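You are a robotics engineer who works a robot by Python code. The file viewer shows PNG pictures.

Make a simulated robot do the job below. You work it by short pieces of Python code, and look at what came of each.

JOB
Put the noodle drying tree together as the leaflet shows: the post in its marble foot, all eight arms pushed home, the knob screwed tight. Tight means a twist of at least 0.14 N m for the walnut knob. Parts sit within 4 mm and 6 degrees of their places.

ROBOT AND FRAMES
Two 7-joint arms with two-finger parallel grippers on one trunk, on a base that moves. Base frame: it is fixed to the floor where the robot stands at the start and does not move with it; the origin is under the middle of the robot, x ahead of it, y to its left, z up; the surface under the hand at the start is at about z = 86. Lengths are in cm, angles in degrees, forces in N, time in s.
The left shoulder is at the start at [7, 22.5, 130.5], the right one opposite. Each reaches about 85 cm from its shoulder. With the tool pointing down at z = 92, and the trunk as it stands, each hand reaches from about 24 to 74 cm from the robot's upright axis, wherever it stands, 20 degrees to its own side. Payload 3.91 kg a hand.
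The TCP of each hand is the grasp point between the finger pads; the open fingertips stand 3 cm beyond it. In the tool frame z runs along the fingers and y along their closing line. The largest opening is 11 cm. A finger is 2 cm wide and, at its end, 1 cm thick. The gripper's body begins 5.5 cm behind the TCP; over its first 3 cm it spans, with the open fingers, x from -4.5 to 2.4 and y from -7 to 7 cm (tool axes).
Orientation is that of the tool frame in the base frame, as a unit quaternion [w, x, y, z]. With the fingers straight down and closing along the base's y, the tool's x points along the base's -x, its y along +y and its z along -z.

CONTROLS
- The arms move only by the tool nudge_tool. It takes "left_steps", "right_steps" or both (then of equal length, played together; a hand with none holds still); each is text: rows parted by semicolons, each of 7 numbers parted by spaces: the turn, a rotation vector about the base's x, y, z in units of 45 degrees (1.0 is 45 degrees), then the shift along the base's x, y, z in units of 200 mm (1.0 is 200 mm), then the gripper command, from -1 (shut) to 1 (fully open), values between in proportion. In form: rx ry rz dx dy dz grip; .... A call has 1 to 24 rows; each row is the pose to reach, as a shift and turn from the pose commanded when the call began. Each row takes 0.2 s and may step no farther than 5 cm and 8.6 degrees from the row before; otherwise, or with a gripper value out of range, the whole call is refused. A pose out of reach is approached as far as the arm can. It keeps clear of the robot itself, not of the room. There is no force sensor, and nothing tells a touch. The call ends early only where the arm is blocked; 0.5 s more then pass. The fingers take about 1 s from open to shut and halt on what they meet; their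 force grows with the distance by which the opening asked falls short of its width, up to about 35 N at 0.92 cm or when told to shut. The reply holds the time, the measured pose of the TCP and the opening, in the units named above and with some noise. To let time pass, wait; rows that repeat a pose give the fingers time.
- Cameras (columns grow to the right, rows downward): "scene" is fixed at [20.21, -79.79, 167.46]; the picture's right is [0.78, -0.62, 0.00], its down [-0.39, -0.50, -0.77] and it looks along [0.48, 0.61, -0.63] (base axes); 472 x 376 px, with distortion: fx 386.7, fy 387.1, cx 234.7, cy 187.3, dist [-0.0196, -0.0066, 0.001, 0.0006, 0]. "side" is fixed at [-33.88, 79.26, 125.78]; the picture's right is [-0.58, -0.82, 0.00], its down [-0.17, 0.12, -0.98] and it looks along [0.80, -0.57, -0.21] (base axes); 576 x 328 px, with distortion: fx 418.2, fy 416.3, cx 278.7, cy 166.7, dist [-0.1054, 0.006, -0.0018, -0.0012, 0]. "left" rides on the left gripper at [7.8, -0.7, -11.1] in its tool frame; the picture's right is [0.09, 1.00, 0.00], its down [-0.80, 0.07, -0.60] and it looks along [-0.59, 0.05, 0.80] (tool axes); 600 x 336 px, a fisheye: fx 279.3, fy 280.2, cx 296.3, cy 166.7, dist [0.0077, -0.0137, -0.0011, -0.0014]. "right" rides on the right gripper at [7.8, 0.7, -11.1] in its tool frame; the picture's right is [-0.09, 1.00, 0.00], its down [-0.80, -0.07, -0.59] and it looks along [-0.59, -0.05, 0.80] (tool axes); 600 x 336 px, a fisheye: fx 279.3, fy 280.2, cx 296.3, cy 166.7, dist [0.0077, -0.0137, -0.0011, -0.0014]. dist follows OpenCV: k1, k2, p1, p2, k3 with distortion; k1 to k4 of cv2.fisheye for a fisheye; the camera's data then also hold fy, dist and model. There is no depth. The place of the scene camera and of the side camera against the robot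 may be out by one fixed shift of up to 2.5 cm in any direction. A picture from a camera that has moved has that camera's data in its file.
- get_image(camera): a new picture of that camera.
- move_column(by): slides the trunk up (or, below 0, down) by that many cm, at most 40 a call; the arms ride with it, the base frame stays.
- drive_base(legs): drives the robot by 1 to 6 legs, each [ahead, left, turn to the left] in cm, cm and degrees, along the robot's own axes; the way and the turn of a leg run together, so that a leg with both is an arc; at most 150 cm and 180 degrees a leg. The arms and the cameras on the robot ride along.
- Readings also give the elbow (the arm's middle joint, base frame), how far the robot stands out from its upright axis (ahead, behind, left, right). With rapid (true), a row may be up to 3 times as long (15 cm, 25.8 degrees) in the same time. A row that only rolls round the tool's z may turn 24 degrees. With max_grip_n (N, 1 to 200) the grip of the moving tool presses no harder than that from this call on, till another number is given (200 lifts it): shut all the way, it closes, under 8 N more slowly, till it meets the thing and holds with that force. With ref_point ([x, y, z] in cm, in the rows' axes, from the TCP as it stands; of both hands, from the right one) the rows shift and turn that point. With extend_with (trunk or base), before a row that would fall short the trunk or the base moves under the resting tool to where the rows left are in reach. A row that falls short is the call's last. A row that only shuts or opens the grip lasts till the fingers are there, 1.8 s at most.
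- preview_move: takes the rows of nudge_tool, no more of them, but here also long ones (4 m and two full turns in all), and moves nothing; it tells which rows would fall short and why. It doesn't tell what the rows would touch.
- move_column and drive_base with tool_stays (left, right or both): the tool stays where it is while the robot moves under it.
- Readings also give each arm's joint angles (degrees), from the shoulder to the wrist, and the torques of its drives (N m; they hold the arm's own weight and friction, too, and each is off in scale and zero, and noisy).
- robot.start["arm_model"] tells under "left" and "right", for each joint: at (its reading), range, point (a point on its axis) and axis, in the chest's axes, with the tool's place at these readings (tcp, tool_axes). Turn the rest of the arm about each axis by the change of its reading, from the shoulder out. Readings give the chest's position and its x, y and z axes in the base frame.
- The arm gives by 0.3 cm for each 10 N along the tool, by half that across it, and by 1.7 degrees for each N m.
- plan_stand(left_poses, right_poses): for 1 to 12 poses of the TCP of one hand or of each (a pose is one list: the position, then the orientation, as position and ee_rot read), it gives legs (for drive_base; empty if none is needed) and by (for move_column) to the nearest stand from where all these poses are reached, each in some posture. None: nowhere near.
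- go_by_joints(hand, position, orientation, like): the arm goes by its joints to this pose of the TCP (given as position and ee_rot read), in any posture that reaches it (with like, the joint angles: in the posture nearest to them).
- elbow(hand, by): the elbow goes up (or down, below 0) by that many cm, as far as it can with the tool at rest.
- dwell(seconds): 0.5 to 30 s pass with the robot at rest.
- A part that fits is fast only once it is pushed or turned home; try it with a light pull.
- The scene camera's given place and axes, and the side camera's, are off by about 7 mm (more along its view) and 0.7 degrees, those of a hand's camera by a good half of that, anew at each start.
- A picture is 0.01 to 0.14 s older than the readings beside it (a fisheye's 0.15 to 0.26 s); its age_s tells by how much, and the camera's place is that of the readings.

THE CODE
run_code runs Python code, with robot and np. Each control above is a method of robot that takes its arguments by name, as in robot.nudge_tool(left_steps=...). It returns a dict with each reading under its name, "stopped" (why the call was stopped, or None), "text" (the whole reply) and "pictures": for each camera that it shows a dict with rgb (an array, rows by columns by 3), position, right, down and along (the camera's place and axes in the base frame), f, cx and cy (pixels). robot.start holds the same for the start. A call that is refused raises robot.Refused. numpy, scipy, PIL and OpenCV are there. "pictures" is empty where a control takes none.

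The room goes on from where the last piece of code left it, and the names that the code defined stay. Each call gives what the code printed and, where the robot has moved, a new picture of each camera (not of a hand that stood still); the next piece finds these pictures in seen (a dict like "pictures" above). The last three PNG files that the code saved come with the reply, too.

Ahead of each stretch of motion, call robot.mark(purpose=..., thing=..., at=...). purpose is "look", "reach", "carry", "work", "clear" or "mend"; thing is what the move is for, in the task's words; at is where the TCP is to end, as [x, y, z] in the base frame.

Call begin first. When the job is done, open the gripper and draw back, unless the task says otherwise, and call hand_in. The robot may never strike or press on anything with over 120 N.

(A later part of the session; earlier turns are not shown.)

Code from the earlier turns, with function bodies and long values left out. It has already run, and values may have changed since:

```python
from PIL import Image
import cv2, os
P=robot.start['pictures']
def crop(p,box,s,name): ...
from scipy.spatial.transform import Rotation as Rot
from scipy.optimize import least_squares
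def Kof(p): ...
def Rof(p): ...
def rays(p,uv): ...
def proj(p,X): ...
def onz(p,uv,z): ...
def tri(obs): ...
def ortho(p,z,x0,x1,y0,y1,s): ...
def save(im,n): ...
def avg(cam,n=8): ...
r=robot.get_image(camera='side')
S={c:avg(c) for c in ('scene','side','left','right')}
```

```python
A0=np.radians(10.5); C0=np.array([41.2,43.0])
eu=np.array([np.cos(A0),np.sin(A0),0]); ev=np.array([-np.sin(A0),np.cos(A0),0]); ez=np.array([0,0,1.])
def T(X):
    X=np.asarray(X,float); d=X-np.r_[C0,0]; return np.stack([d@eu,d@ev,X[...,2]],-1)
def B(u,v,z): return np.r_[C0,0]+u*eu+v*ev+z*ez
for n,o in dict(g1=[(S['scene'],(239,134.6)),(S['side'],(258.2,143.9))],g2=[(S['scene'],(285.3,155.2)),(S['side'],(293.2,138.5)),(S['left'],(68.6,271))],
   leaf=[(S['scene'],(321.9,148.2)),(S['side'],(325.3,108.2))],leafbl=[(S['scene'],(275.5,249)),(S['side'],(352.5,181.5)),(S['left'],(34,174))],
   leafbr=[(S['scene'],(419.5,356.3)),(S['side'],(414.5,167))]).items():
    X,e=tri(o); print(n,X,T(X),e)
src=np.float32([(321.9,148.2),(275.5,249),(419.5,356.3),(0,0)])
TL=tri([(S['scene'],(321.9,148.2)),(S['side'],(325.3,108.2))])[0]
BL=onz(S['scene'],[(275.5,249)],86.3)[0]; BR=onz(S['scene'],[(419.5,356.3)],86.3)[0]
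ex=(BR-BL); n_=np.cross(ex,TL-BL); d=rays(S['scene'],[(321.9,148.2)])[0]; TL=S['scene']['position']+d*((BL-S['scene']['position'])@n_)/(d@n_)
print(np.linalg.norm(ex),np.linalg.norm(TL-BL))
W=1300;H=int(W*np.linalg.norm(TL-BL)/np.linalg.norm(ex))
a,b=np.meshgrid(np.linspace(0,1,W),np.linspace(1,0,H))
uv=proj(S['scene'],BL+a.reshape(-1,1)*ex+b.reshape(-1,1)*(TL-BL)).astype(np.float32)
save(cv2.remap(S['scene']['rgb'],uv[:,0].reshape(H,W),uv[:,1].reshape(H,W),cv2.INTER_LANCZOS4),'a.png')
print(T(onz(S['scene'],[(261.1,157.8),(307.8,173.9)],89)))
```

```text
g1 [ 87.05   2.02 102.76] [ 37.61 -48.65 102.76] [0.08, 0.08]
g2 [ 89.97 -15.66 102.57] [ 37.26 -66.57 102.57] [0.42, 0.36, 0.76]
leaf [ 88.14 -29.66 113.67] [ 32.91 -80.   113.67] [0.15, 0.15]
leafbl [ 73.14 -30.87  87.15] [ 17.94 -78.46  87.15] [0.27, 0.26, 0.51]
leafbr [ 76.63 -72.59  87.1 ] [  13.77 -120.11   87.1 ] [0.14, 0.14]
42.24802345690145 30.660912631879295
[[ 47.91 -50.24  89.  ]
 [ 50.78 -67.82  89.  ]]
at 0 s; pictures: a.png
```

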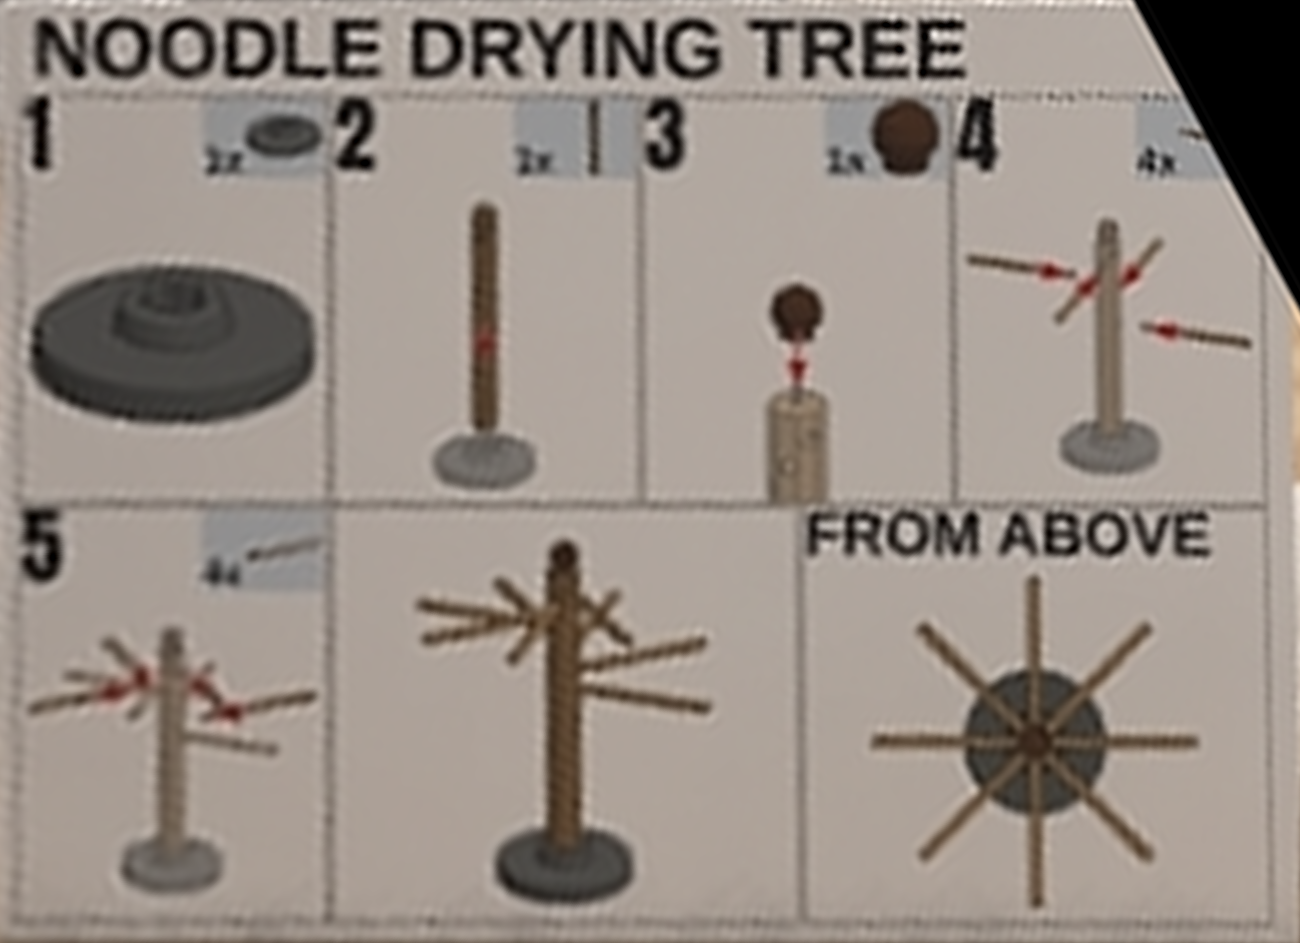

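```python
AM=robot.start['arm_model']
def rotm(a,t):
    x,y,z=a; c,s=np.cos(t),np.sin(t); C=1-c
    return np.array([[c+x*x*C,x*y*C-z*s,x*z*C+y*s],[y*x*C+z*s,c+y*y*C,y*z*C-x*s],[z*x*C-y*s,z*y*C+x*s,c+z*z*C]])
for h in AM:
    m=AM[h]; m['ax']=np.array(m['axis']); m['ax']/=np.linalg.norm(m['ax'],axis=1)[:,None]; m['pt']=np.array(m['point']); m['rg']=np.array(m['range'])
    u,s,vt=np.linalg.svd(np.array(m['tool_axes']).T); m['R0']=u@vt
def fk(h,q,full=False):
    m=AM[h]; R=np.eye(3); t=np.zeros(3); pts=[]; axs=[]
    for i in range(7):
        pts.append(R@m['pt'][i]+t); axs.append(R@m['ax'][i])
        Ri=rotm(m['ax'][i],np.radians(q[i]-m['at'][i])); t=t+R@(m['pt'][i]-Ri@m['pt'][i]); R=R@Ri
    p=R@np.array(m['tcp'])+t
    return (p,R@m['R0'],np.array(pts),np.array(axs)) if full else (p,R@m['R0'])
def q2R(q): return Rot.from_quat([q[1],q[2],q[3],q[0]]).as_matrix()
def R2q(R): x,y,z,w=Rot.from_matrix(R).as_quat(); return [float(w),float(x),float(y),float(z)]
def rv(R): return Rot.from_matrix(R).as_rotvec()
def Rz(d): return rotm((0,0,1),np.radians(d))
def Ra(a,d): a=np.asarray(a,float); return rotm(a/np.linalg.norm(a),np.radians(d))
def unit(a): a=np.asarray(a,float); return a/np.linalg.norm(a)
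def frame(z,x):
    z=unit(z); x=unit(np.asarray(x,float)-z*(z@np.asarray(x,float))); return np.array([x,np.cross(z,x),z]).T
def chest(x,y,hd,z): return np.array([x,y,z])+Rz(hd)@np.array([0.38,0,0]),Rz(hd)
def ik(h,ch,p,R,q0,it=60,center=0.0):
    m=AM[h]; pc=ch[1].T@(p-ch[0]); Rc=ch[1].T@R; q=np.array(q0,float); lo,hi=m['rg'][:,0]+1,m['rg'][:,1]-1
    mid=(lo+hi)/2; half=(hi-lo)/2
    for k in range(it):
        a,b,pts,axs=fk(h,q,True); e=np.r_[pc-a,20*rv(Rc@b.T)]
        if np.linalg.norm(e)<0.02 and (center==0 or k>it*.6): break
        J=np.vstack([np.cross(axs,a-pts).T,20*axs.T]); w=np.ones(7)
        en=e*min(1,8/ (np.linalg.norm(e)+1e-9))
        for _ in range(3):
            Jw=J*w; Ji=Jw.T@np.linalg.inv(Jw@Jw.T+1.0*np.eye(6)); dq=np.degrees(Ji@en)*w
            if center and k<it*.6:
                g=-((q-mid)/half)**5*center; dq=dq+w*((np.eye(7)-Ji@Jw)@(g*w))
            bad=((q+dq>hi)&(q>=hi-1e-6))|((q+dq<lo)&(q<=lo+1e-6))
            if not bad.any(): break
            w[bad]=0
        q=np.clip(q+dq,lo,hi)
    a,b=fk(h,q); return q,np.linalg.norm(np.r_[pc-a,20*rv(Rc@b.T)])
def margin(h,q): g=AM[h]['rg']; return float(np.min(np.minimum(q-g[:,0],g[:,1]-q)))
rng=np.random.default_rng(0)
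def iks(h,ch,p,R,n=12):
    out=[]; g=AM[h]['rg']
    for i in range(n):
        q,e=ik(h,ch,p,R,rng.uniform(g[:,0]*.8,g[:,1]*.8),it=90,center=10)
        if e<0.1 and not any(np.abs(q-o).max()<15 for o in out): out.append(q)
    return sorted(out,key=lambda q:-margin(h,q))
def links(h,ch,q): a,b,pts,axs=fk(h,q,True); return np.vstack([pts,a])@ch[1].T+ch[0]
import time; t0=time.time()
pd=unit(2.87*eu-17.6*ev); pm=B(47.9,-50.2,89)+pd*20
for rel in (-35,-50,-65):
  for vv in (-72,-62):
    c=B(-33,vv,0); ch=chest(c[0],c[1],10.5+rel,124)
    for sg in (1,-1):
        n=np.cross(ez,pd); R=frame(-ez*np.cos(.26)+n*np.sin(.26),sg*pd)
        sol=iks('left',ch,pm,R,6)
        print(rel,vv,sg,[(np.round(q).astype(int).tolist(),np.round(T(links('left',ch,q)[3])).tolist()) for q in sol[:3]])
print(time.time()-t0)
print('leaflet2',T(onz(S['side'],[(349.6,100.3)],113.7)))
```

```text
-35 -72 1 [([54, 20, 8, 33, 4, -76, 110], [11.0, -63.0, 109.0])]
-35 -72 -1 [([57, 17, 11, 29, 22, -73, -88], [11.0, -64.0, 110.0]), ([59, 27, -3, 25, -30, -70, -36], [13.0, -60.0, 112.0])]
-35 -62 1 []
-35 -62 -1 []
-50 -72 1 [([34, 30, 29, 54, 3, -84, 106], [11.0, -65.0, 104.0]), ([83, 25, 107, 36, 62, 7, -5], [16.0, -73.0, 121.0])]
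-50 -72 -1 [([43, 27, 28, 47, 42, -79, -111], [12.0, -69.0, 106.0]), ([36, 28, 28, 53, 18, -84, -88], [11.0, -66.0, 104.0]), ([57, 54, -32, 29, -69, -39, 13], [17.0, -60.0, 116.0])]
-50 -62 1 [([51, 23, 18, 37, 36, -76, 84], [12.0, -62.0, 109.0]), ([84, 26, 124, 21, 56, 28, -2], [17.0, -63.0, 120.0]), ([84, 36, -131, 18, -57, 27, -122], [17.0, -62.0, 120.0])]
-50 -62 -1 [([56, 40, -7, 26, -51, -65, -8], [16.0, -56.0, 113.0]), ([83, 35, -129, 16, -58, 27, 56], [17.0, -62.0, 120.0]), ([93, 24, 142, 37, 36, 36, 154], [16.0, -65.0, 124.0])]
-65 -72 1 [([22, 35, 51, 60, 25, -86, 80], [11.0, -70.0, 103.0]), ([17, 36, 56, 62, -10, -87, 111], [11.0, -68.0, 102.0]), ([35, 36, 50, 50, 59, -77, 44], [13.0, -74.0, 106.0])]
-65 -72 -1 [([49, 84, -66, 47, -64, -1, 39], [19.0, -60.0, 121.0]), ([-48, 109, -9, 59, -34, 25, 72], [19.0, -64.0, 129.0]), ([106, 46, 131, 59, 34, 25, 133], [19.0, -77.0, 128.0])]
-65 -62 1 [([45, 32, 41, 42, 61, -71, 52], [14.0, -68.0, 108.0]), ([73, 32, 87, 36, 70, -15, 12], [16.0, -73.0, 117.0]), ([-65, 126, -9, 57, -20, 32, -84], [19.0, -63.0, 130.0])]
-65 -62 -1 [([37, 33, 37, 49, 48, -80, -112], [13.0, -66.0, 106.0]), ([26, 46, 36, 47, -53, -78, -15], [15.0, -59.0, 107.0]), ([61, 70, -64, 36, -69, -14, 36], [20.0, -57.0, 119.0])]
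3.1831486225128174
leaflet2 [[  59.9  -135.36  113.7 ]]
at 0 s; pictures: none, as the robot has not moved
```

```python
from scipy.spatial.transform import Slerp
from scipy.interpolate import PchipInterpolator
st={'r':robot.start}; grip={'left':1.0,'right':1.0}; LOG=[]
def upd(r):
    if 'left_position' in r: st['r']=r; LOG.append({k:v for k,v in r.items() if k!='pictures'})
    return r
def pose(h): r=st['r']; return np.array(r[h+'_position'],float),q2R(r[h+'_ee_rot'])
def joints(h): return np.array(st['r'][h+'_joint angles'],float)
def chnow():
    r=st['r']; u,s,vt=np.linalg.svd(np.array(r['chest axes']).T); return np.array(r['chest position'],float),u@vt
def g_of(w): return float(np.clip(w/5.5-1,-1,1))
def dense(wps,blend):
    # wps: list of (p,R,g); rounded polyline, densely sampled
    L=[max(np.linalg.norm(b[0]-a[0]),np.degrees(np.linalg.norm(rv(b[1]@a[1].T)))*5/8.6,1e-3) for a,b in zip(wps,wps[1:])]
    s=np.r_[0,np.cumsum(L)]; n=int(s[-1]/0.1)+3; t=np.linspace(0,s[-1],n)
    Pp=np.stack([np.interp(t,s,[w[0][k] for w in wps]) for k in range(3)],1)
    G=np.interp(t,s,[w[2] for w in wps])
    Q=Slerp(s,Rot.from_matrix([w[1] for w in wps]))(np.clip(t,0,s[-1])).as_quat()
    for i in range(1,n):
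        if Q[i]@Q[i-1]<0: Q[i]*=-1
    k=int(blend/0.1); D=np.c_[Pp,Q]; O=D.copy(); cs=np.vstack([np.zeros(7),np.cumsum(D,0)])
    for i in range(n):
        w=min(k,i,n-1-i); O[i]=(cs[i+w+1]-cs[i-w])/(2*w+1)
    Rr=Rot.from_quat(O[:,3:]); dl=np.maximum(np.linalg.norm(np.diff(O[:,:3],axis=0),axis=1),np.degrees((Rr[1:]*Rr[:-1].inv()).magnitude())*5/8.6)+1e-7
    return np.r_[0,np.cumsum(dl)],O,G
def sample(dn,fr):
    s,O,G=dn; out=[]
    for f in fr:
        x=f*s[-1]; o=np.array([np.interp(x,s,O[:,k]) for k in range(7)])
        out.append((o[:3],Rot.from_quat(o[3:]).as_matrix(),float(np.interp(x,s,G))))
    return out
def profile(L,v):
    n=1
    while True:
        w=np.ones(n)
        if n>=4: w[0]=.55; w[-1]=.4; w[-2]=.8
        if L*w.max()/w.sum()<=v: return np.cumsum(w)/w.sum()
        n+=1
def plan(left=None,right=None,v=4.7,blend=3.0,start=None):
    dn={}; s0={}
    for h,w in (('left',left),('right',right)):
        if w is None: continue
        s0[h]=(start or {}).get(h) or pose(h); g=grip[h]; W=[(s0[h][0],s0[h][1],g)]
        for x in w:
            g=x[2] if len(x)>2 and x[2] is not None else g
            W.append((np.asarray(x[0],float),x[1],g))
        dn[h]=dense(W,blend)
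    fr=profile(max(d[0][-1] for d in dn.values()),v)
    return s0,{h:sample(d,fr) for h,d in dn.items()}
def rowtxt(s,seq):
    return '; '.join(' '.join('%.5f'%x for x in np.r_[rv(R@s[1].T)/(np.pi/4),(p-s[0])/20,g]) for p,R,g in seq)
cmd={}
def play(pl,**kw):
    s0,seq=pl; s0=dict(s0); n=len(next(iter(seq.values()))); k=int(np.ceil(n/24)); m=int(np.ceil(n/k))
    for i in range(0,n,m):
        r=upd(robot.nudge_tool(**{h+'_steps':rowtxt(s0[h],seq[h][i:i+m]) for h in seq},**kw))
        for h in seq:
            e=seq[h][i:i+m][-1]; s0[h]=(e[0],e[1]); grip[h]=e[2]; cmd[h]=s0[h]
        if r['stopped']: print('STOPPED',r['stopped']); print(r['text']); break
    for h in seq:
        p,R=pose(h); print(h,'T',T(p),'err',p-s0[h][0],np.degrees(rv(R@s0[h][1].T)),'open',r[h+'_opening'],'q',joints(h),'elb',T(r[h+'_elbow']))
    return r
def prev(pl):
    s0,seq=pl; n=len(next(iter(seq.values()))); idx=sorted(set(np.round(np.linspace(0,n-1,min(n,24))).astype(int)))
    r=robot.preview_move(**{h+'_steps':rowtxt(s0[h],[seq[h][i] for i in idx]) for h in seq}); print(n,'rows;',r['text']); return r
def setgrip(h,g,**kw):
    r=upd(robot.nudge_tool(**{h+'_steps':'0 0 0 0 0 0 %.4f'%g},**kw)); grip[h]=g; print(h,'opening',r[h+'_opening'],r['stopped']); return r
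def leg(a,b):
    th=np.radians(b[2]-a[2]); d=(Rz(-a[2])@np.r_[b[0]-a[0],b[1]-a[1],0])[:2]
    if abs(th)>1e-4:
        V=np.array([[np.sin(th),-(1-np.cos(th))],[1-np.cos(th),np.sin(th)]])/th; d=np.linalg.solve(V,d)
    return [round(float(d[0]),2),round(float(d[1]),2),round(float(b[2]-a[2]),2)]
c=B(-32,-70,0); stand1=(c[0],c[1],10.5-48); print(stand1,leg(st['r']['robot x, y, heading'],stand1))
ch=chest(*stand1,130.4)
K=np.array([64.3,-37.8,89.5]); print(T(K))
for yaw in (-40,0,40):
    R=Rz(10.5+yaw)@np.diag([-1,1,-1.])
    print(yaw,[(np.round(q).astype(int).tolist(),np.round(T(links('right',ch,q)[3])).tolist()) for q in iks('right',ch,K,R,8)[:4]])
for sg in (1,-1):
    n=np.cross(ez,pd); R=frame(-ez*np.cos(.26)+n*np.sin(.26),sg*pd)
    print(sg,[(np.round(q).astype(int).tolist(),np.round(T(links('left',ch,q)[3])).tolist()) for q in iks('left',ch,pm,R,12)[:5]])
p,R=pose('left'); r=prev(plan(left=[(p+[10,0,0],R)])); print(r)
```

```text
(np.float64(22.492329742403776), np.float64(-31.659380345225543), -37.5) [31.95, -23.33, -37.3]
[  7.99 -83.66  89.5 ]
-40 []
0 []
40 []
1 [([39, 24, 27, 43, 20, -73, 92], [11.0, -65.0, 111.0]), ([36, 26, 25, 45, 4, -75, 109], [11.0, -63.0, 110.0]), ([45, 21, 32, 37, 38, -67, 72], [12.0, -68.0, 112.0]), ([73, 45, -104, 22, -57, 9, -138], [18.0, -63.0, 124.0]), ([66, 24, 68, 17, 60, -28, 33], [16.0, -69.0, 120.0])]
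-1 [([38, 24, 26, 44, 17, -74, -85], [11.0, -65.0, 110.0]), ([36, 34, 18, 41, -28, -71, -38], [13.0, -61.0, 112.0]), ([43, 22, 30, 39, 33, -69, -102], [12.0, -67.0, 112.0]), ([46, 43, -8, 29, -51, -55, -9], [16.0, -59.0, 117.0]), ([84, 26, 138, 37, 39, 26, 155], [17.0, -70.0, 127.0])]
3 rows; every row is in reach
{'stopped': None, 'text': 'every row is in reach', 'every row is in reach': '', 'pictures': {}}
at 0 s; pictures: scene, side
```

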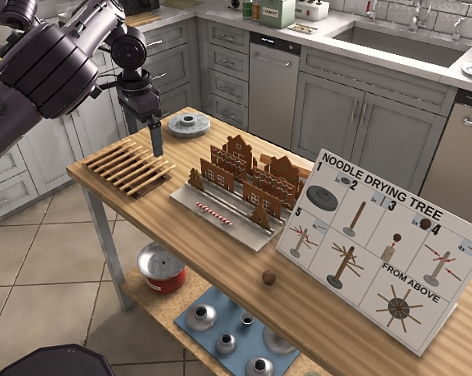

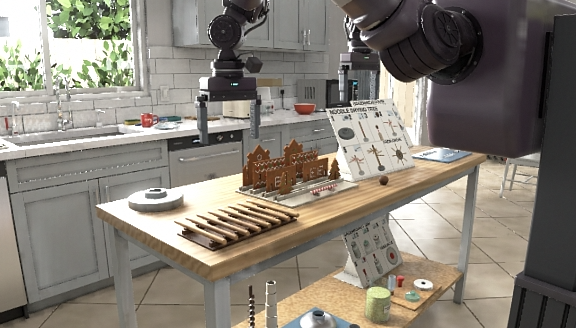

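```python
c=B(-32.5,-70,0); standA=(c[0],c[1],st['r']['robot x, y, heading'][2])
ch=chest(*standA,130.4)
for yaw in (-10,0,20):
    R=Rz(10.5+yaw)@np.diag([-1,1,-1.])
    q=joints('right'); p0,R0=fk('right',q); p0=ch[1]@p0+ch[0]
    for f in np.linspace(0,1,10): q,e=ik('right',ch,p0+(K-p0)*f,R,q,it=20,center=2)
    print(yaw,e,q,T(links('right',ch,q)[3]))
lg=leg(st['r']['robot x, y, heading'],standA); print(lg)
robot.mark(purpose='reach',thing='walnut knob',at=K.round(1).tolist())
r=upd(robot.drive_base(legs=[lg])); print(r['text'])
```

```text
-10 1.399915222549335e-05 [  84.38   20.36 -111.1    95.08  -67.58   -7.05  163.58] [  -3.5  -107.37  126.98]
0 1.0711569547016103e-05 [  86.08   19.71 -113.34   95.43  -65.87   -5.74  154.52] [  -3.27 -107.1   127.75]
20 6.294010455440215e-06 [  88.69   18.56 -116.78   95.96  -63.16   -3.76  136.05] [  -2.94 -106.63  128.96]
[21.92, -31.84, 0.0]
t: 3.0
left_position: [65.5, 4.73, 114.94]
left_ee_rot: [-0.001, -0.003, 1.0, -0.001]
left_opening: 10.99
left_joint angles: [-20.8, 129.0, 19.6, 111.2, -69.5, 31.0, 131.0]
left_joint torques: [10.79, 6.09, 6.68, -4.53, -0.28, -0.17, -0.06]
left_elbow: [37.71, 14.28, 148.09]
right_position: [72.75, -40.54, 121.36]
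right_ee_rot: [-0.001, -0.004, 1.0, -0.001]
right_opening: 11.0
right_joint angles: [128.7, 20.1, -112.7, 88.5, -83.8, 36.0, 153.1]
right_joint torques: [16.92, 1.7, 6.45, -4.82, -0.11, -0.08, 0.02]
right_elbow: [52.32, -62.21, 147.9]
trunk travel left (down, up): [-80.0, 14.0]
robot x, y, heading: [22.27, -31.81, 0.3]
stands out: [55.5, 26.5, 53.5, 38.5]
chest position: [22.81, -31.53, 130.56]
chest axes: [[1.0, 0.0056, -0.0044], [-0.0056, 1.0, -0.0005], [0.0044, 0.0005, 1.0]]
at 3 s; pictures: scene, right, left, side
```

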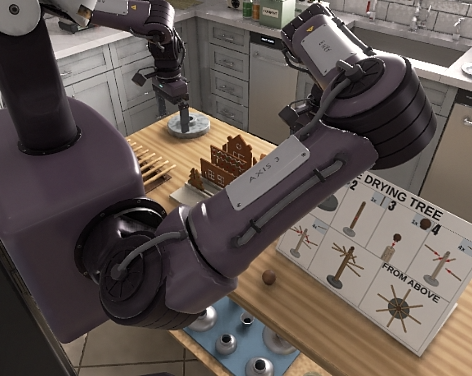

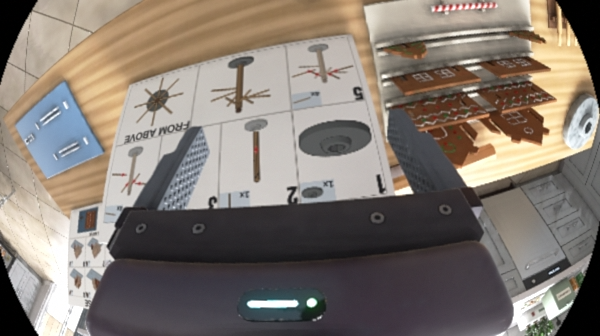

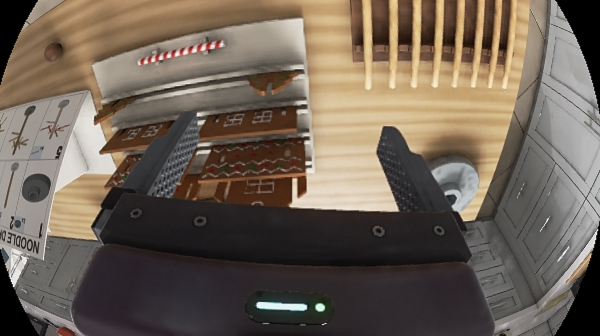

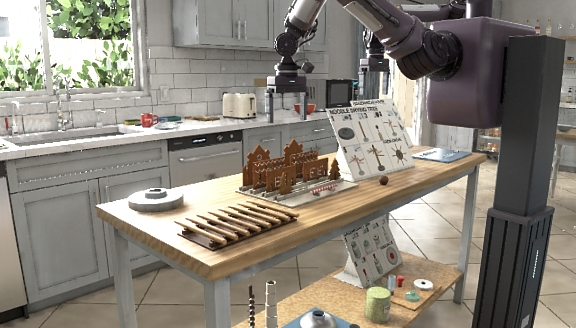

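```python
A={c:avg(c) for c in ('scene','side','left','right')}
uv=proj(A['right'],BL+a.reshape(-1,1)*ex+b.reshape(-1,1)*(TL-BL)).astype(np.float32)
save(cv2.remap(A['right']['rgb'],uv[:,0].reshape(H,W),uv[:,1].reshape(H,W),cv2.INTER_LANCZOS4),'a.png')
crop(A['right'],(360,60,600,230),5,'b.png')
crop(A['scene'],(248,258,290,298),16,'c.png')
print(tri([(S['right'],(158.5,131.5)),(A['left'],(53.5,51.5)),(S['left'],(8,149.5))]))
```

```text
(array([ 64.38, -37.7 ,  88.21]), [0.16, 0.17, 0.05])
at 3 s; pictures: a.png, b.png, c.png
```

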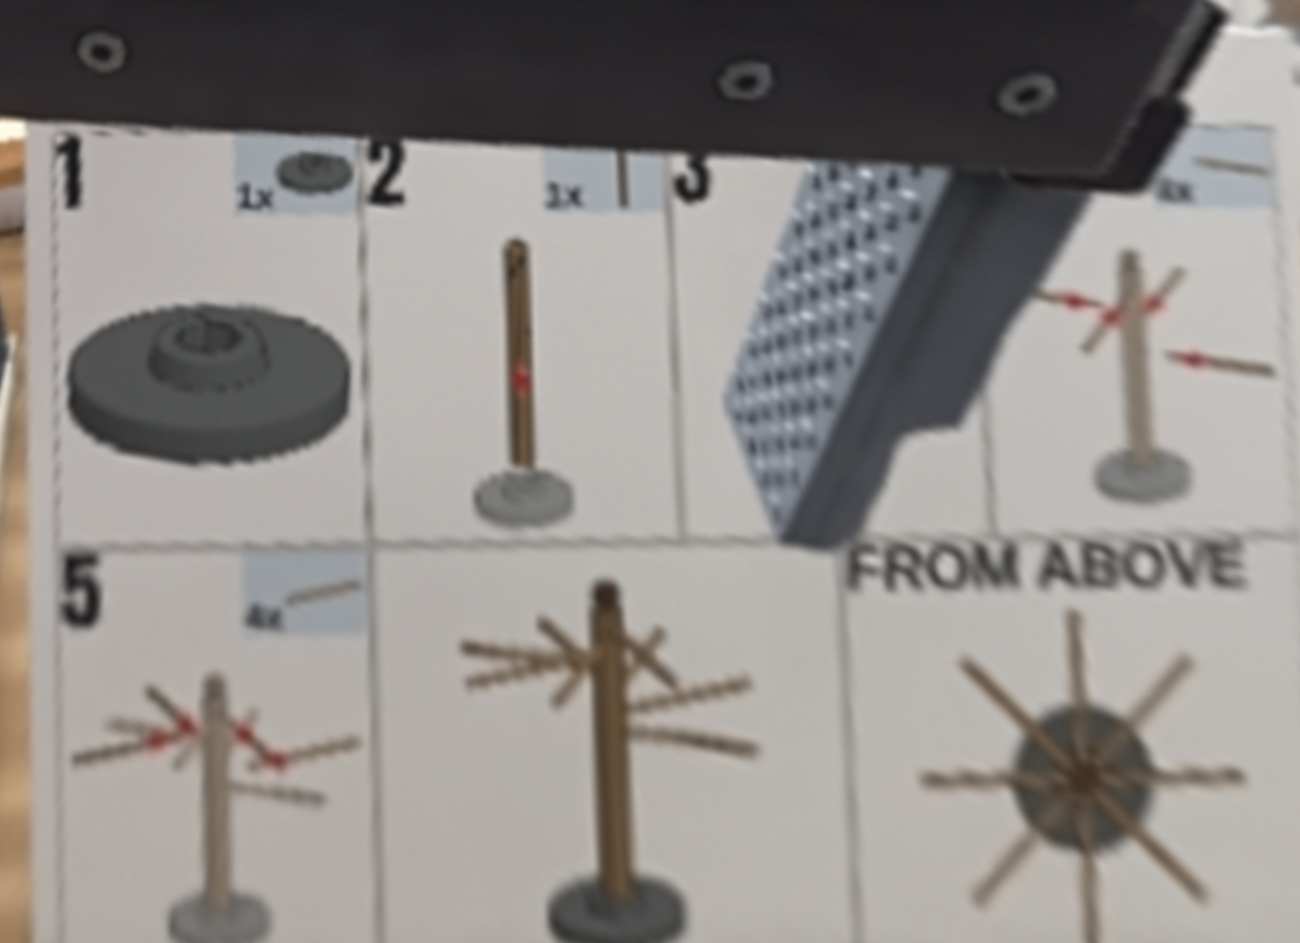

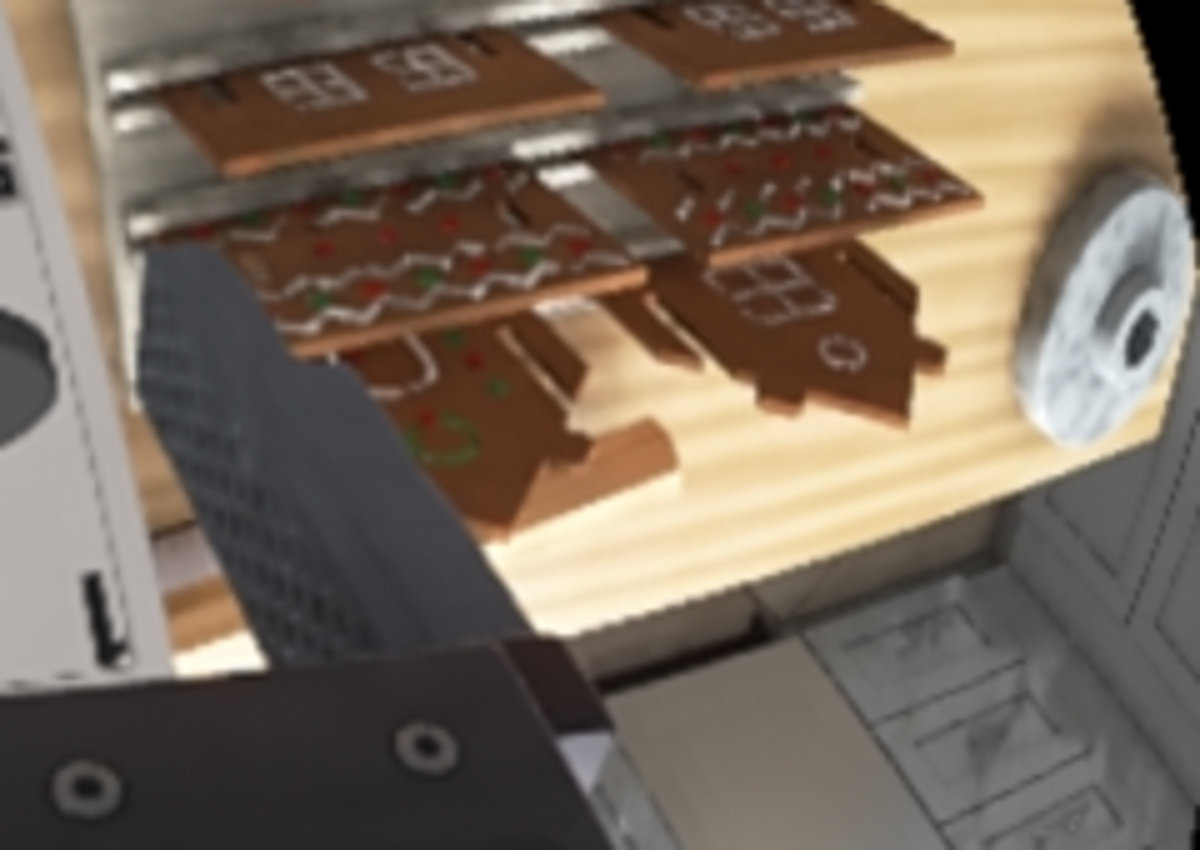

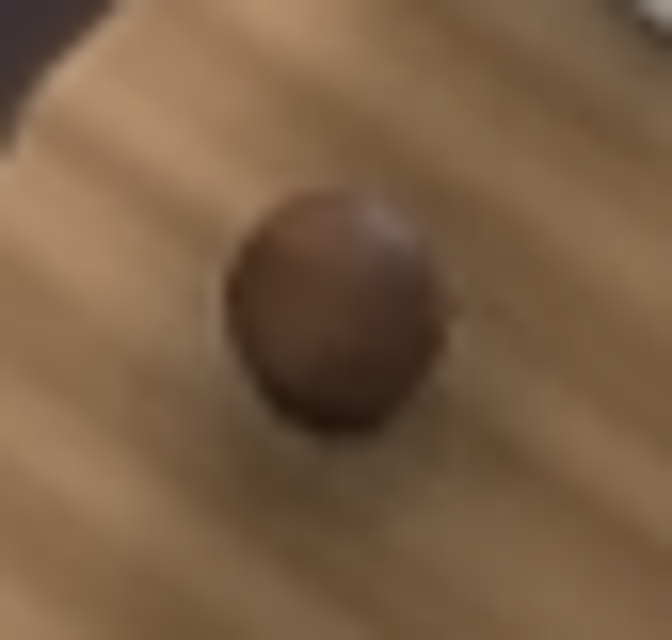

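```python
DOWN=np.diag([-1,1,-1.])
def shot(h,n=6):
    p=avg(h,n); p['tp'],p['tR']=pose(h); p['open']=st['r'][h+'_opening']; p['hand']=h; return p
A['right']['tp'],A['right']['tR']=pose('right'); A['left']['tp'],A['left']['tR']=pose('left')
S['right']['tp'],S['right']['tR']=np.array(robot.start['right_position']),q2R(robot.start['right_ee_rot'])
S['left']['tp'],S['left']['tR']=np.array(robot.start['left_position']),q2R(robot.start['left_ee_rot'])
for p in (A['right'],S['right'],A['left'],S['left']):
    print(p['tR'].T@(p['position']-p['tp']),(p['tR'].T@Rof(p)).T.round(4).tolist())
Rk=Rz(10)@DOWN
pl=plan(right=[((65.5,-38.2,110),Rk,0.6),((64.4,-37.7,99),Rk,0.3)])
prev(pl); r=play(pl)
K1=shot('right'); crop(K1,(150,0,450,230),4,'a.png')
```

```text
[  7.73   0.63 -11.15] [[-0.092, 0.9958, 0.0002], [-0.8016, -0.074, -0.5932], [-0.5907, -0.0548, 0.805]]
[  7.78   0.75 -11.04] [[-0.0872, 0.9962, 0.0012], [-0.8008, -0.0694, -0.5948], [-0.5925, -0.0528, 0.8038]]
[  7.91  -0.53 -11.06] [[0.0872, 0.9962, -0.0003], [-0.8011, 0.0699, -0.5945], [-0.5922, 0.0521, 0.8041]]
[  7.72  -0.73 -11.02] [[0.0872, 0.9962, -0.0021], [-0.8008, 0.0689, -0.595], [-0.5926, 0.0536, 0.8037]]
7 rows; every row is in reach
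right T [  7.72 -83.55  99.14] err [-0.38 -0.04  0.14] [-0.11 -0.01 -0.13] open 7.14 q [ 108.8   20.6 -120.6  109.5  -62.     8.8  166.8] elb [  -3.76 -106.92  138.71]
at 6 s; pictures: scene, right, side, a.png
```

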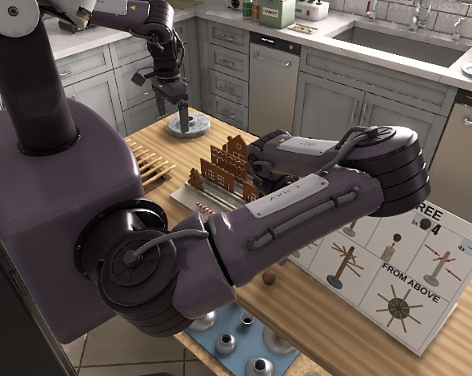

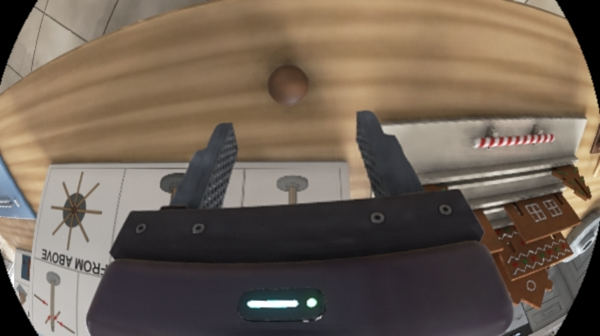

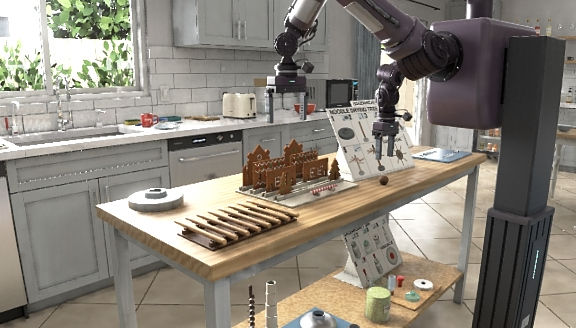

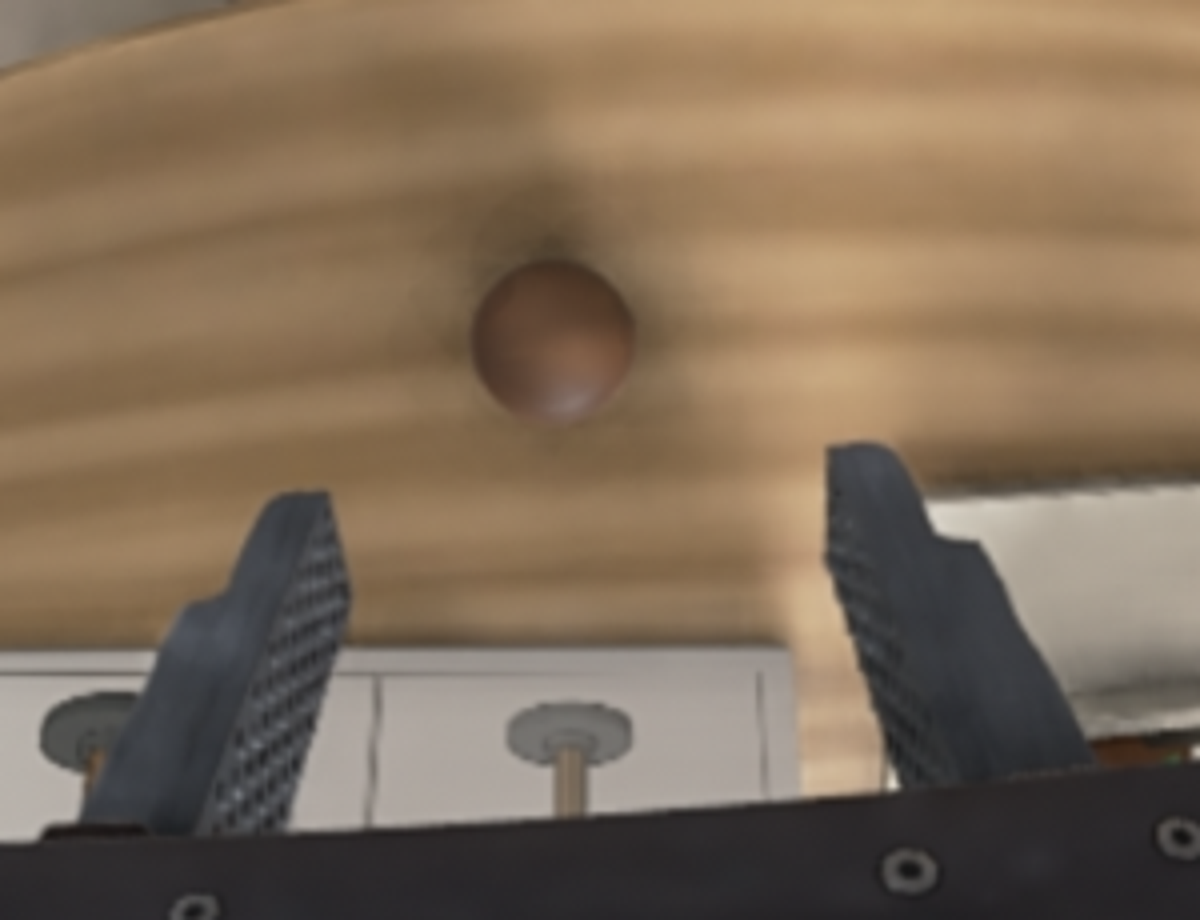

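```python
ps=[robot.get_image(camera='right')['pictures']['right'] for i in range(30)]
X=np.array([p['position'] for p in ps]); print(X.mean(0),X.std(0)); print(X[:6])
Rm=Rot.from_matrix([Rof(p) for p in ps]); print(np.degrees((Rm*Rm.mean().inv()).as_rotvec().std(0)))
print(np.std([p['rgb'].astype(float) for p in ps],0).mean())
print(pose('right')[0], K1['position'], st['r']['text'])
def view(p,box,s,name,pts=None,lines=None,gain=1.0):
    x0,y0,x1,y1=box; im=cv2.resize(p['rgb'][y0:y1,x0:x1],None,fx=s,fy=s,interpolation=cv2.INTER_CUBIC)
    im=np.ascontiguousarray(np.clip(im*float(gain),0,255).astype(np.uint8))
    f=lambda uv:(int(round(((uv[0]-x0+.5)*s-.5)*16)),int(round(((uv[1]-y0+.5)*s-.5)*16)))
    for uv in (pts if pts is not None else []): cv2.circle(im,f(uv),32,(0,255,0),-1,cv2.LINE_AA,4)
    for L in (lines or []):
        for a_,b_ in zip(L,L[1:]): cv2.line(im,f(a_),f(b_),(0,255,255),1,cv2.LINE_AA,4)
    stp=10 if s>=4 else 20
    for x in range(-(-x0//stp)*stp,x1,stp):
        c=int((x-x0+.5)*s); cv2.line(im,(c,0),(c,6),(255,255,0),1); cv2.putText(im,str(x),(c-12,18),0,0.38,(255,255,0),1)
    for y in range(-(-y0//stp)*stp,y1,stp):
        c=int((y-y0+.5)*s); cv2.line(im,(0,c),(6,c),(255,255,0),1); cv2.putText(im,str(y),(8,c+4),0,0.38,(255,255,0),1)
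    if name: save(im,name)
    return im
def tipc(w): return np.array([[sx,sy*w/2,3.] for sy in (-1,1) for sx in (1,-1)])
view(K1,(200,55,400,175),6,'a.png',proj(K1,tipc(7.15)@K1['tR'].T+K1['tp']),gain=1.4)
view(S['right'],(170,90,430,175),5,'b.png',proj(S['right'],tipc(11)@S['right']['tR'].T+S['right']['tp']),gain=1.2)
view(S['left'],(160,90,420,175),5,'c.png',proj(S['left'],tipc(11)@S['left']['tR'].T+S['left']['tp']),gain=1.2)
```

```text
[ 56.26 -38.4  110.38] [0. 0. 0.]
[[ 56.26 -38.4  110.38]
 [ 56.26 -38.4  110.38]
 [ 56.26 -38.4  110.38]
 [ 56.26 -38.4  110.38]
 [ 56.26 -38.4  110.38]
 [ 56.26 -38.4  110.38]]
[0. 0. 0.]
3.9922994747871123
[ 64.02 -37.74  99.14] [ 56.26 -38.4  110.38] t: 5.5
left_position: [65.53, 4.91, 114.84]
left_ee_rot: [-0.001, -0.003, 1.0, -0.001]
left_opening: 10.99
left_joint angles: [-20.7, 129.2, 19.7, 111.1, -69.7, 31.3, 130.9]
left_joint torques: [10.53, 6.63, 6.98, -5.3, -0.17, -0.06, -0.02]
left_elbow: [37.74, 14.02, 147.72]
right_position: [64.02, -37.74, 99.14]
right_ee_rot: [0.0, -0.086, 0.996, -0.001]
right_opening: 7.14
right_joint angles: [108.8, 20.6, -120.6, 109.5, -62.0, 8.8, 166.8]
right_joint torques: [16.1, 1.6, 7.04, -2.2, -0.08, 0.07, -0.07]
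right_elbow: [56.99, -62.81, 138.71]
right joints allow a turn about the tool's z of: [10.0, -350.0]
trunk travel left (down, up): [-80.0, 14.0]
robot x, y, heading: [22.27, -31.81, 0.3]
stands out: [48.6, 26.5, 53.6, 38.4]
chest position: [22.78, -31.32, 130.3]
chest axes: [[1.0, 0.0058, -0.0038], [-0.0058, 1.0, -0.0012], [0.0038, 0.0012, 1.0]]
at 6 s; pictures: a.png, b.png, c.png
```

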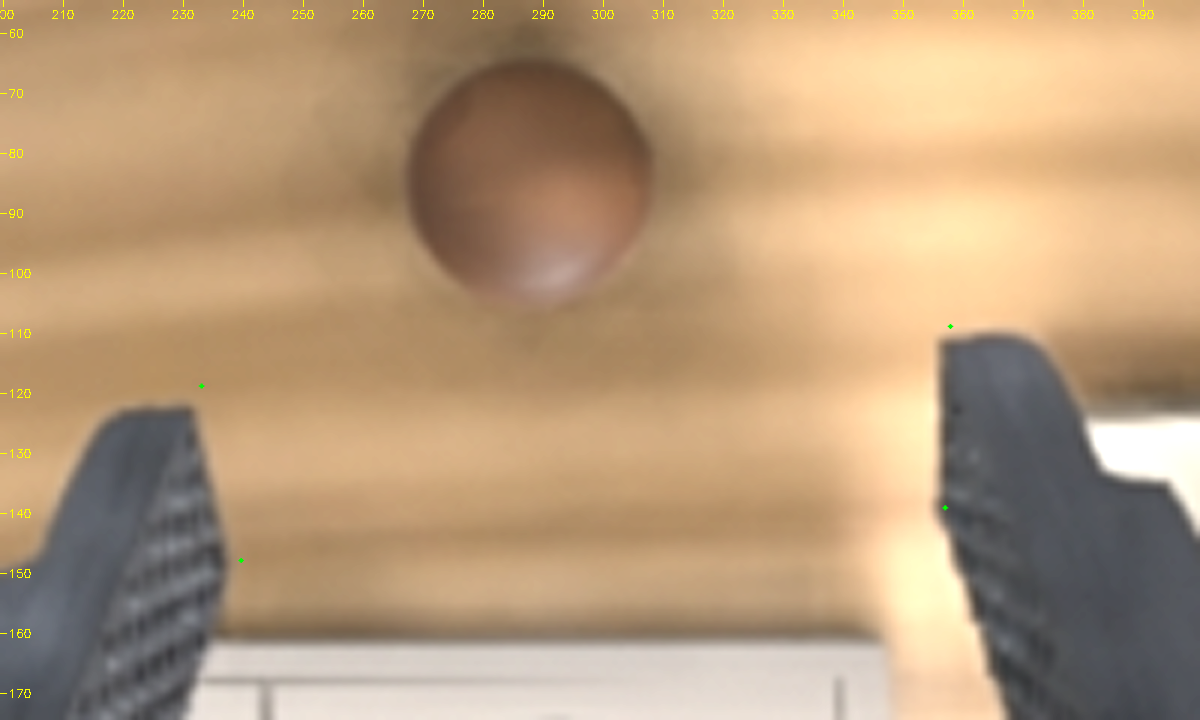

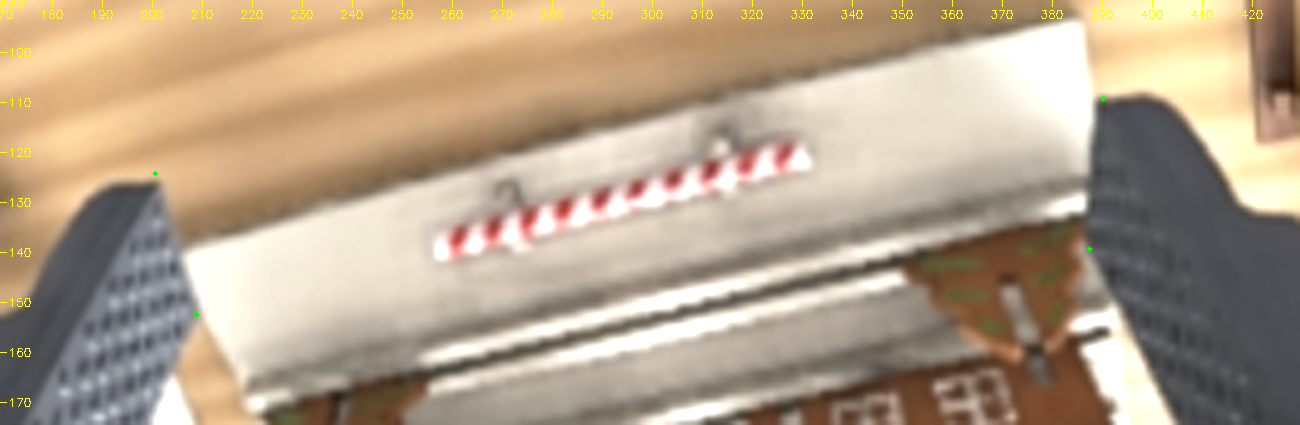

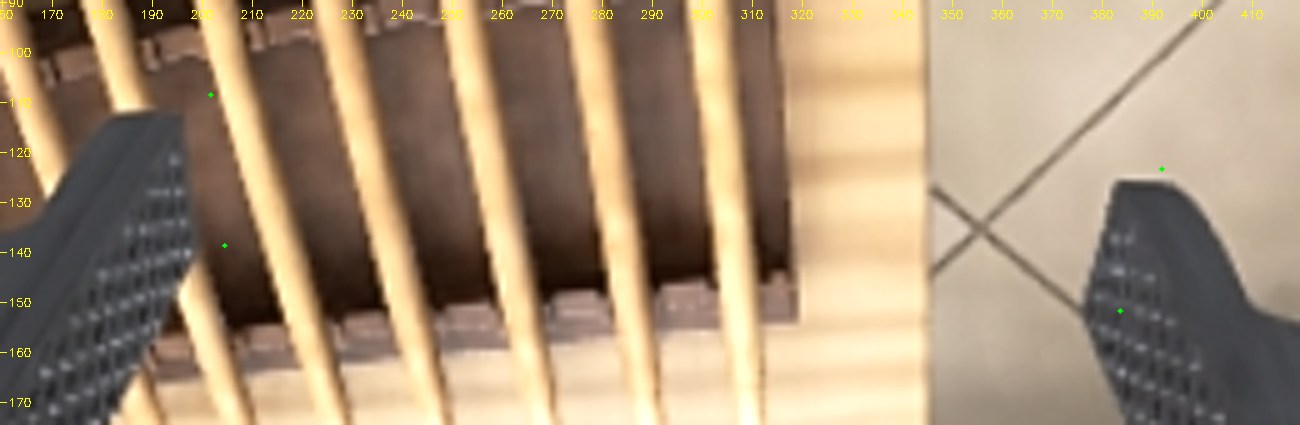

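```python
from scipy.ndimage import map_coordinates, gaussian_filter, gaussian_filter1d
c5,s5=np.cos(np.radians(5)),np.sin(np.radians(5)); ca,sa=np.cos(np.radians(36.5)),np.sin(np.radians(36.5))
def nomR(sg): 
    M=np.array([[0,1,0],[-ca,0,-sa],[-sa,0,ca]]).T; return Rz(5*sg)@M
NOM={'right':(np.array([7.76,0.68,-11.13]),nomR(1)),'left':(np.array([7.76,-0.68,-11.13]),nomR(-1))}
CAL={'right':np.zeros(6),'left':np.zeros(6)}
for p,h in ((S['right'],'right'),(A['right'],'right'),(K1,'right'),(S['left'],'left'),(A['left'],'left')): p['hand']=h
def tool_of(p):
    t,R=NOM[p['hand']]; Rt=Rof(p)@R.T; return p['position']-Rt@t,Rt
def cc(p,cal=None,intool=False):
    h=p['hand']; c=CAL[h] if cal is None else cal; t,R=NOM[h]; tp,Rt=tool_of(p)
    if intool: tp,Rt=np.zeros(3),np.eye(3)
    Rc=Rt@R@Rot.from_rotvec(np.radians(c[3:6])).as_matrix(); q=dict(p); q['position']=tp+Rt@(t+c[:3]); q['right'],q['down'],q['along']=Rc.T; return q
def samp(img,uv): return np.stack([map_coordinates(img[...,k].astype(float),[uv[...,1],uv[...,0]],order=1,mode='nearest') for k in range(img.shape[2])],-1)
def circ_edges(p,c,r,w=3,angs=None):
    out=[]; t=np.arange(-w,w+.01,.1)
    for a_ in np.radians(np.arange(0,360,6) if angs is None else angs):
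        d=np.array([np.cos(a_),np.sin(a_)]); pr=samp(p['rgb'],np.array(c)+(r+t)[:,None]*d)
        g=np.linalg.norm(gaussian_filter1d(pr,7,axis=0,order=1,mode='nearest'),axis=1); i=g.argmax()
        if 2<i<len(t)-3: out.append(np.array(c)+(r+t[i])*d)
    return np.array(out)
def cone(p,E):
    d=rays(p,E); c0=unit(d.mean(0))
    f=lambda x:(np.arccos(np.clip(d@unit(x[:3]),-1,1))-x[3])*280
    s=least_squares(lambda x:np.r_[f(x),np.linalg.norm(x[:3])-1],np.r_[c0,np.arccos(d@c0).mean()],loss='soft_l1',f_scale=.3)
    return proj(p,p['position']+unit(s.x[:3]))[0],s.x[3],np.median(np.abs(s.fun))
KN=[]
for p,c,r in ((K1,(288,85),20.5),(S['right'],(158.5,131.5),8.6),(A['left'],(53.5,51.5),9),(S['left'],(8,149.5),6)):
    E=circ_edges(p,c,r); uv,ha,e=cone(p,E); KN.append((p,uv,ha)); print(uv,np.degrees(ha),e)
TIPS={'right':[(7.15,[(231.5,122.2),(237.4,148.6),(356.2,111.2),(355.6,139.6)]),(11,[(201.3,126.2),(206.8,152.5),(388.9,109.6),(386.2,139.5)])],
      'left':[(11,[(195.8,112.4),(199.4,139.7),(382.6,125.8),(376.6,152.2)])]}
def resid(x):
    cal={'right':x[:6],'left':x[6:12]}; hx,hz=x[12:14]; Kc=x[14:17]; kr=x[17]; r=[x[:3]/.3,x[3:6]/.3,x[6:9]/.3,x[9:12]/.3,[(hx-.95)/.1,(hz-3)/.05]]
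    for h in TIPS:
        p=cc(S[h],cal[h],True)
        for w,uv in TIPS[h]: r.append((proj(p,tipc(w)*[hx,1,hz/3])-uv).ravel()/.5)
    for p,uv,ha in KN:
        q=cc(p,cal[p['hand']]); r.append((proj(q,Kc)[0]-uv)/.5); r.append([(np.arcsin(kr/np.linalg.norm(Kc-q['position']))-ha)*280/.3])
    return np.concatenate(r)
s=least_squares(resid,np.r_[np.zeros(12),1,3,64.4,-37.7,88.2,1.7]); print(s.x,s.fun)
CAL['right'],CAL['left']=s.x[:6],s.x[6:12]; Kc=s.x[14:17]
print(tool_of(K1)[0],K1['tp']); pl_=avg('left',1); print(A['left']['position'],pl_['position'])
```

```text
[287.77  84.55] 4.129551869713664 0.1991059471060619
[158.35 131.83] 1.745342521663262 0.4486708811437093
[53.29 51.83] 1.879332533411415 0.4720802217915293
[  7.89 149.15] 1.17670970363453 0.34680634924586007
[  0.01   0.14   0.01   0.21  -0.14   0.16   0.2    0.27  -0.06   0.03   0.38   0.24   0.94   3.    64.54 -38.36  86.98   1.81] [ 0.02  0.48  0.02  0.68 -0.47  0.53  0.68  0.91 -0.2   0.1   1.26  0.79 -0.15  0.03 -0.93 -0.19  0.13  1.41 -0.04  1.06 -0.06  1.1  -1.87 -1.03  2.78 -1.03
 -0.22  1.08  0.44 -2.61  0.59 -0.22 -0.81  0.31  1.4   0.15 -1.23 -0.26  0.07  0.13  0.67 -0.44 -0.19  0.28  0.18  0.02 -1.76  0.37 -0.06 -0.15]
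[ 64.02 -37.75  99.25] [ 64.02 -37.74  99.14]
[ 57.62   4.17 126.02] [ 57.6    4.18 125.91]
at 6 s; pictures: none, as the robot has not moved
```

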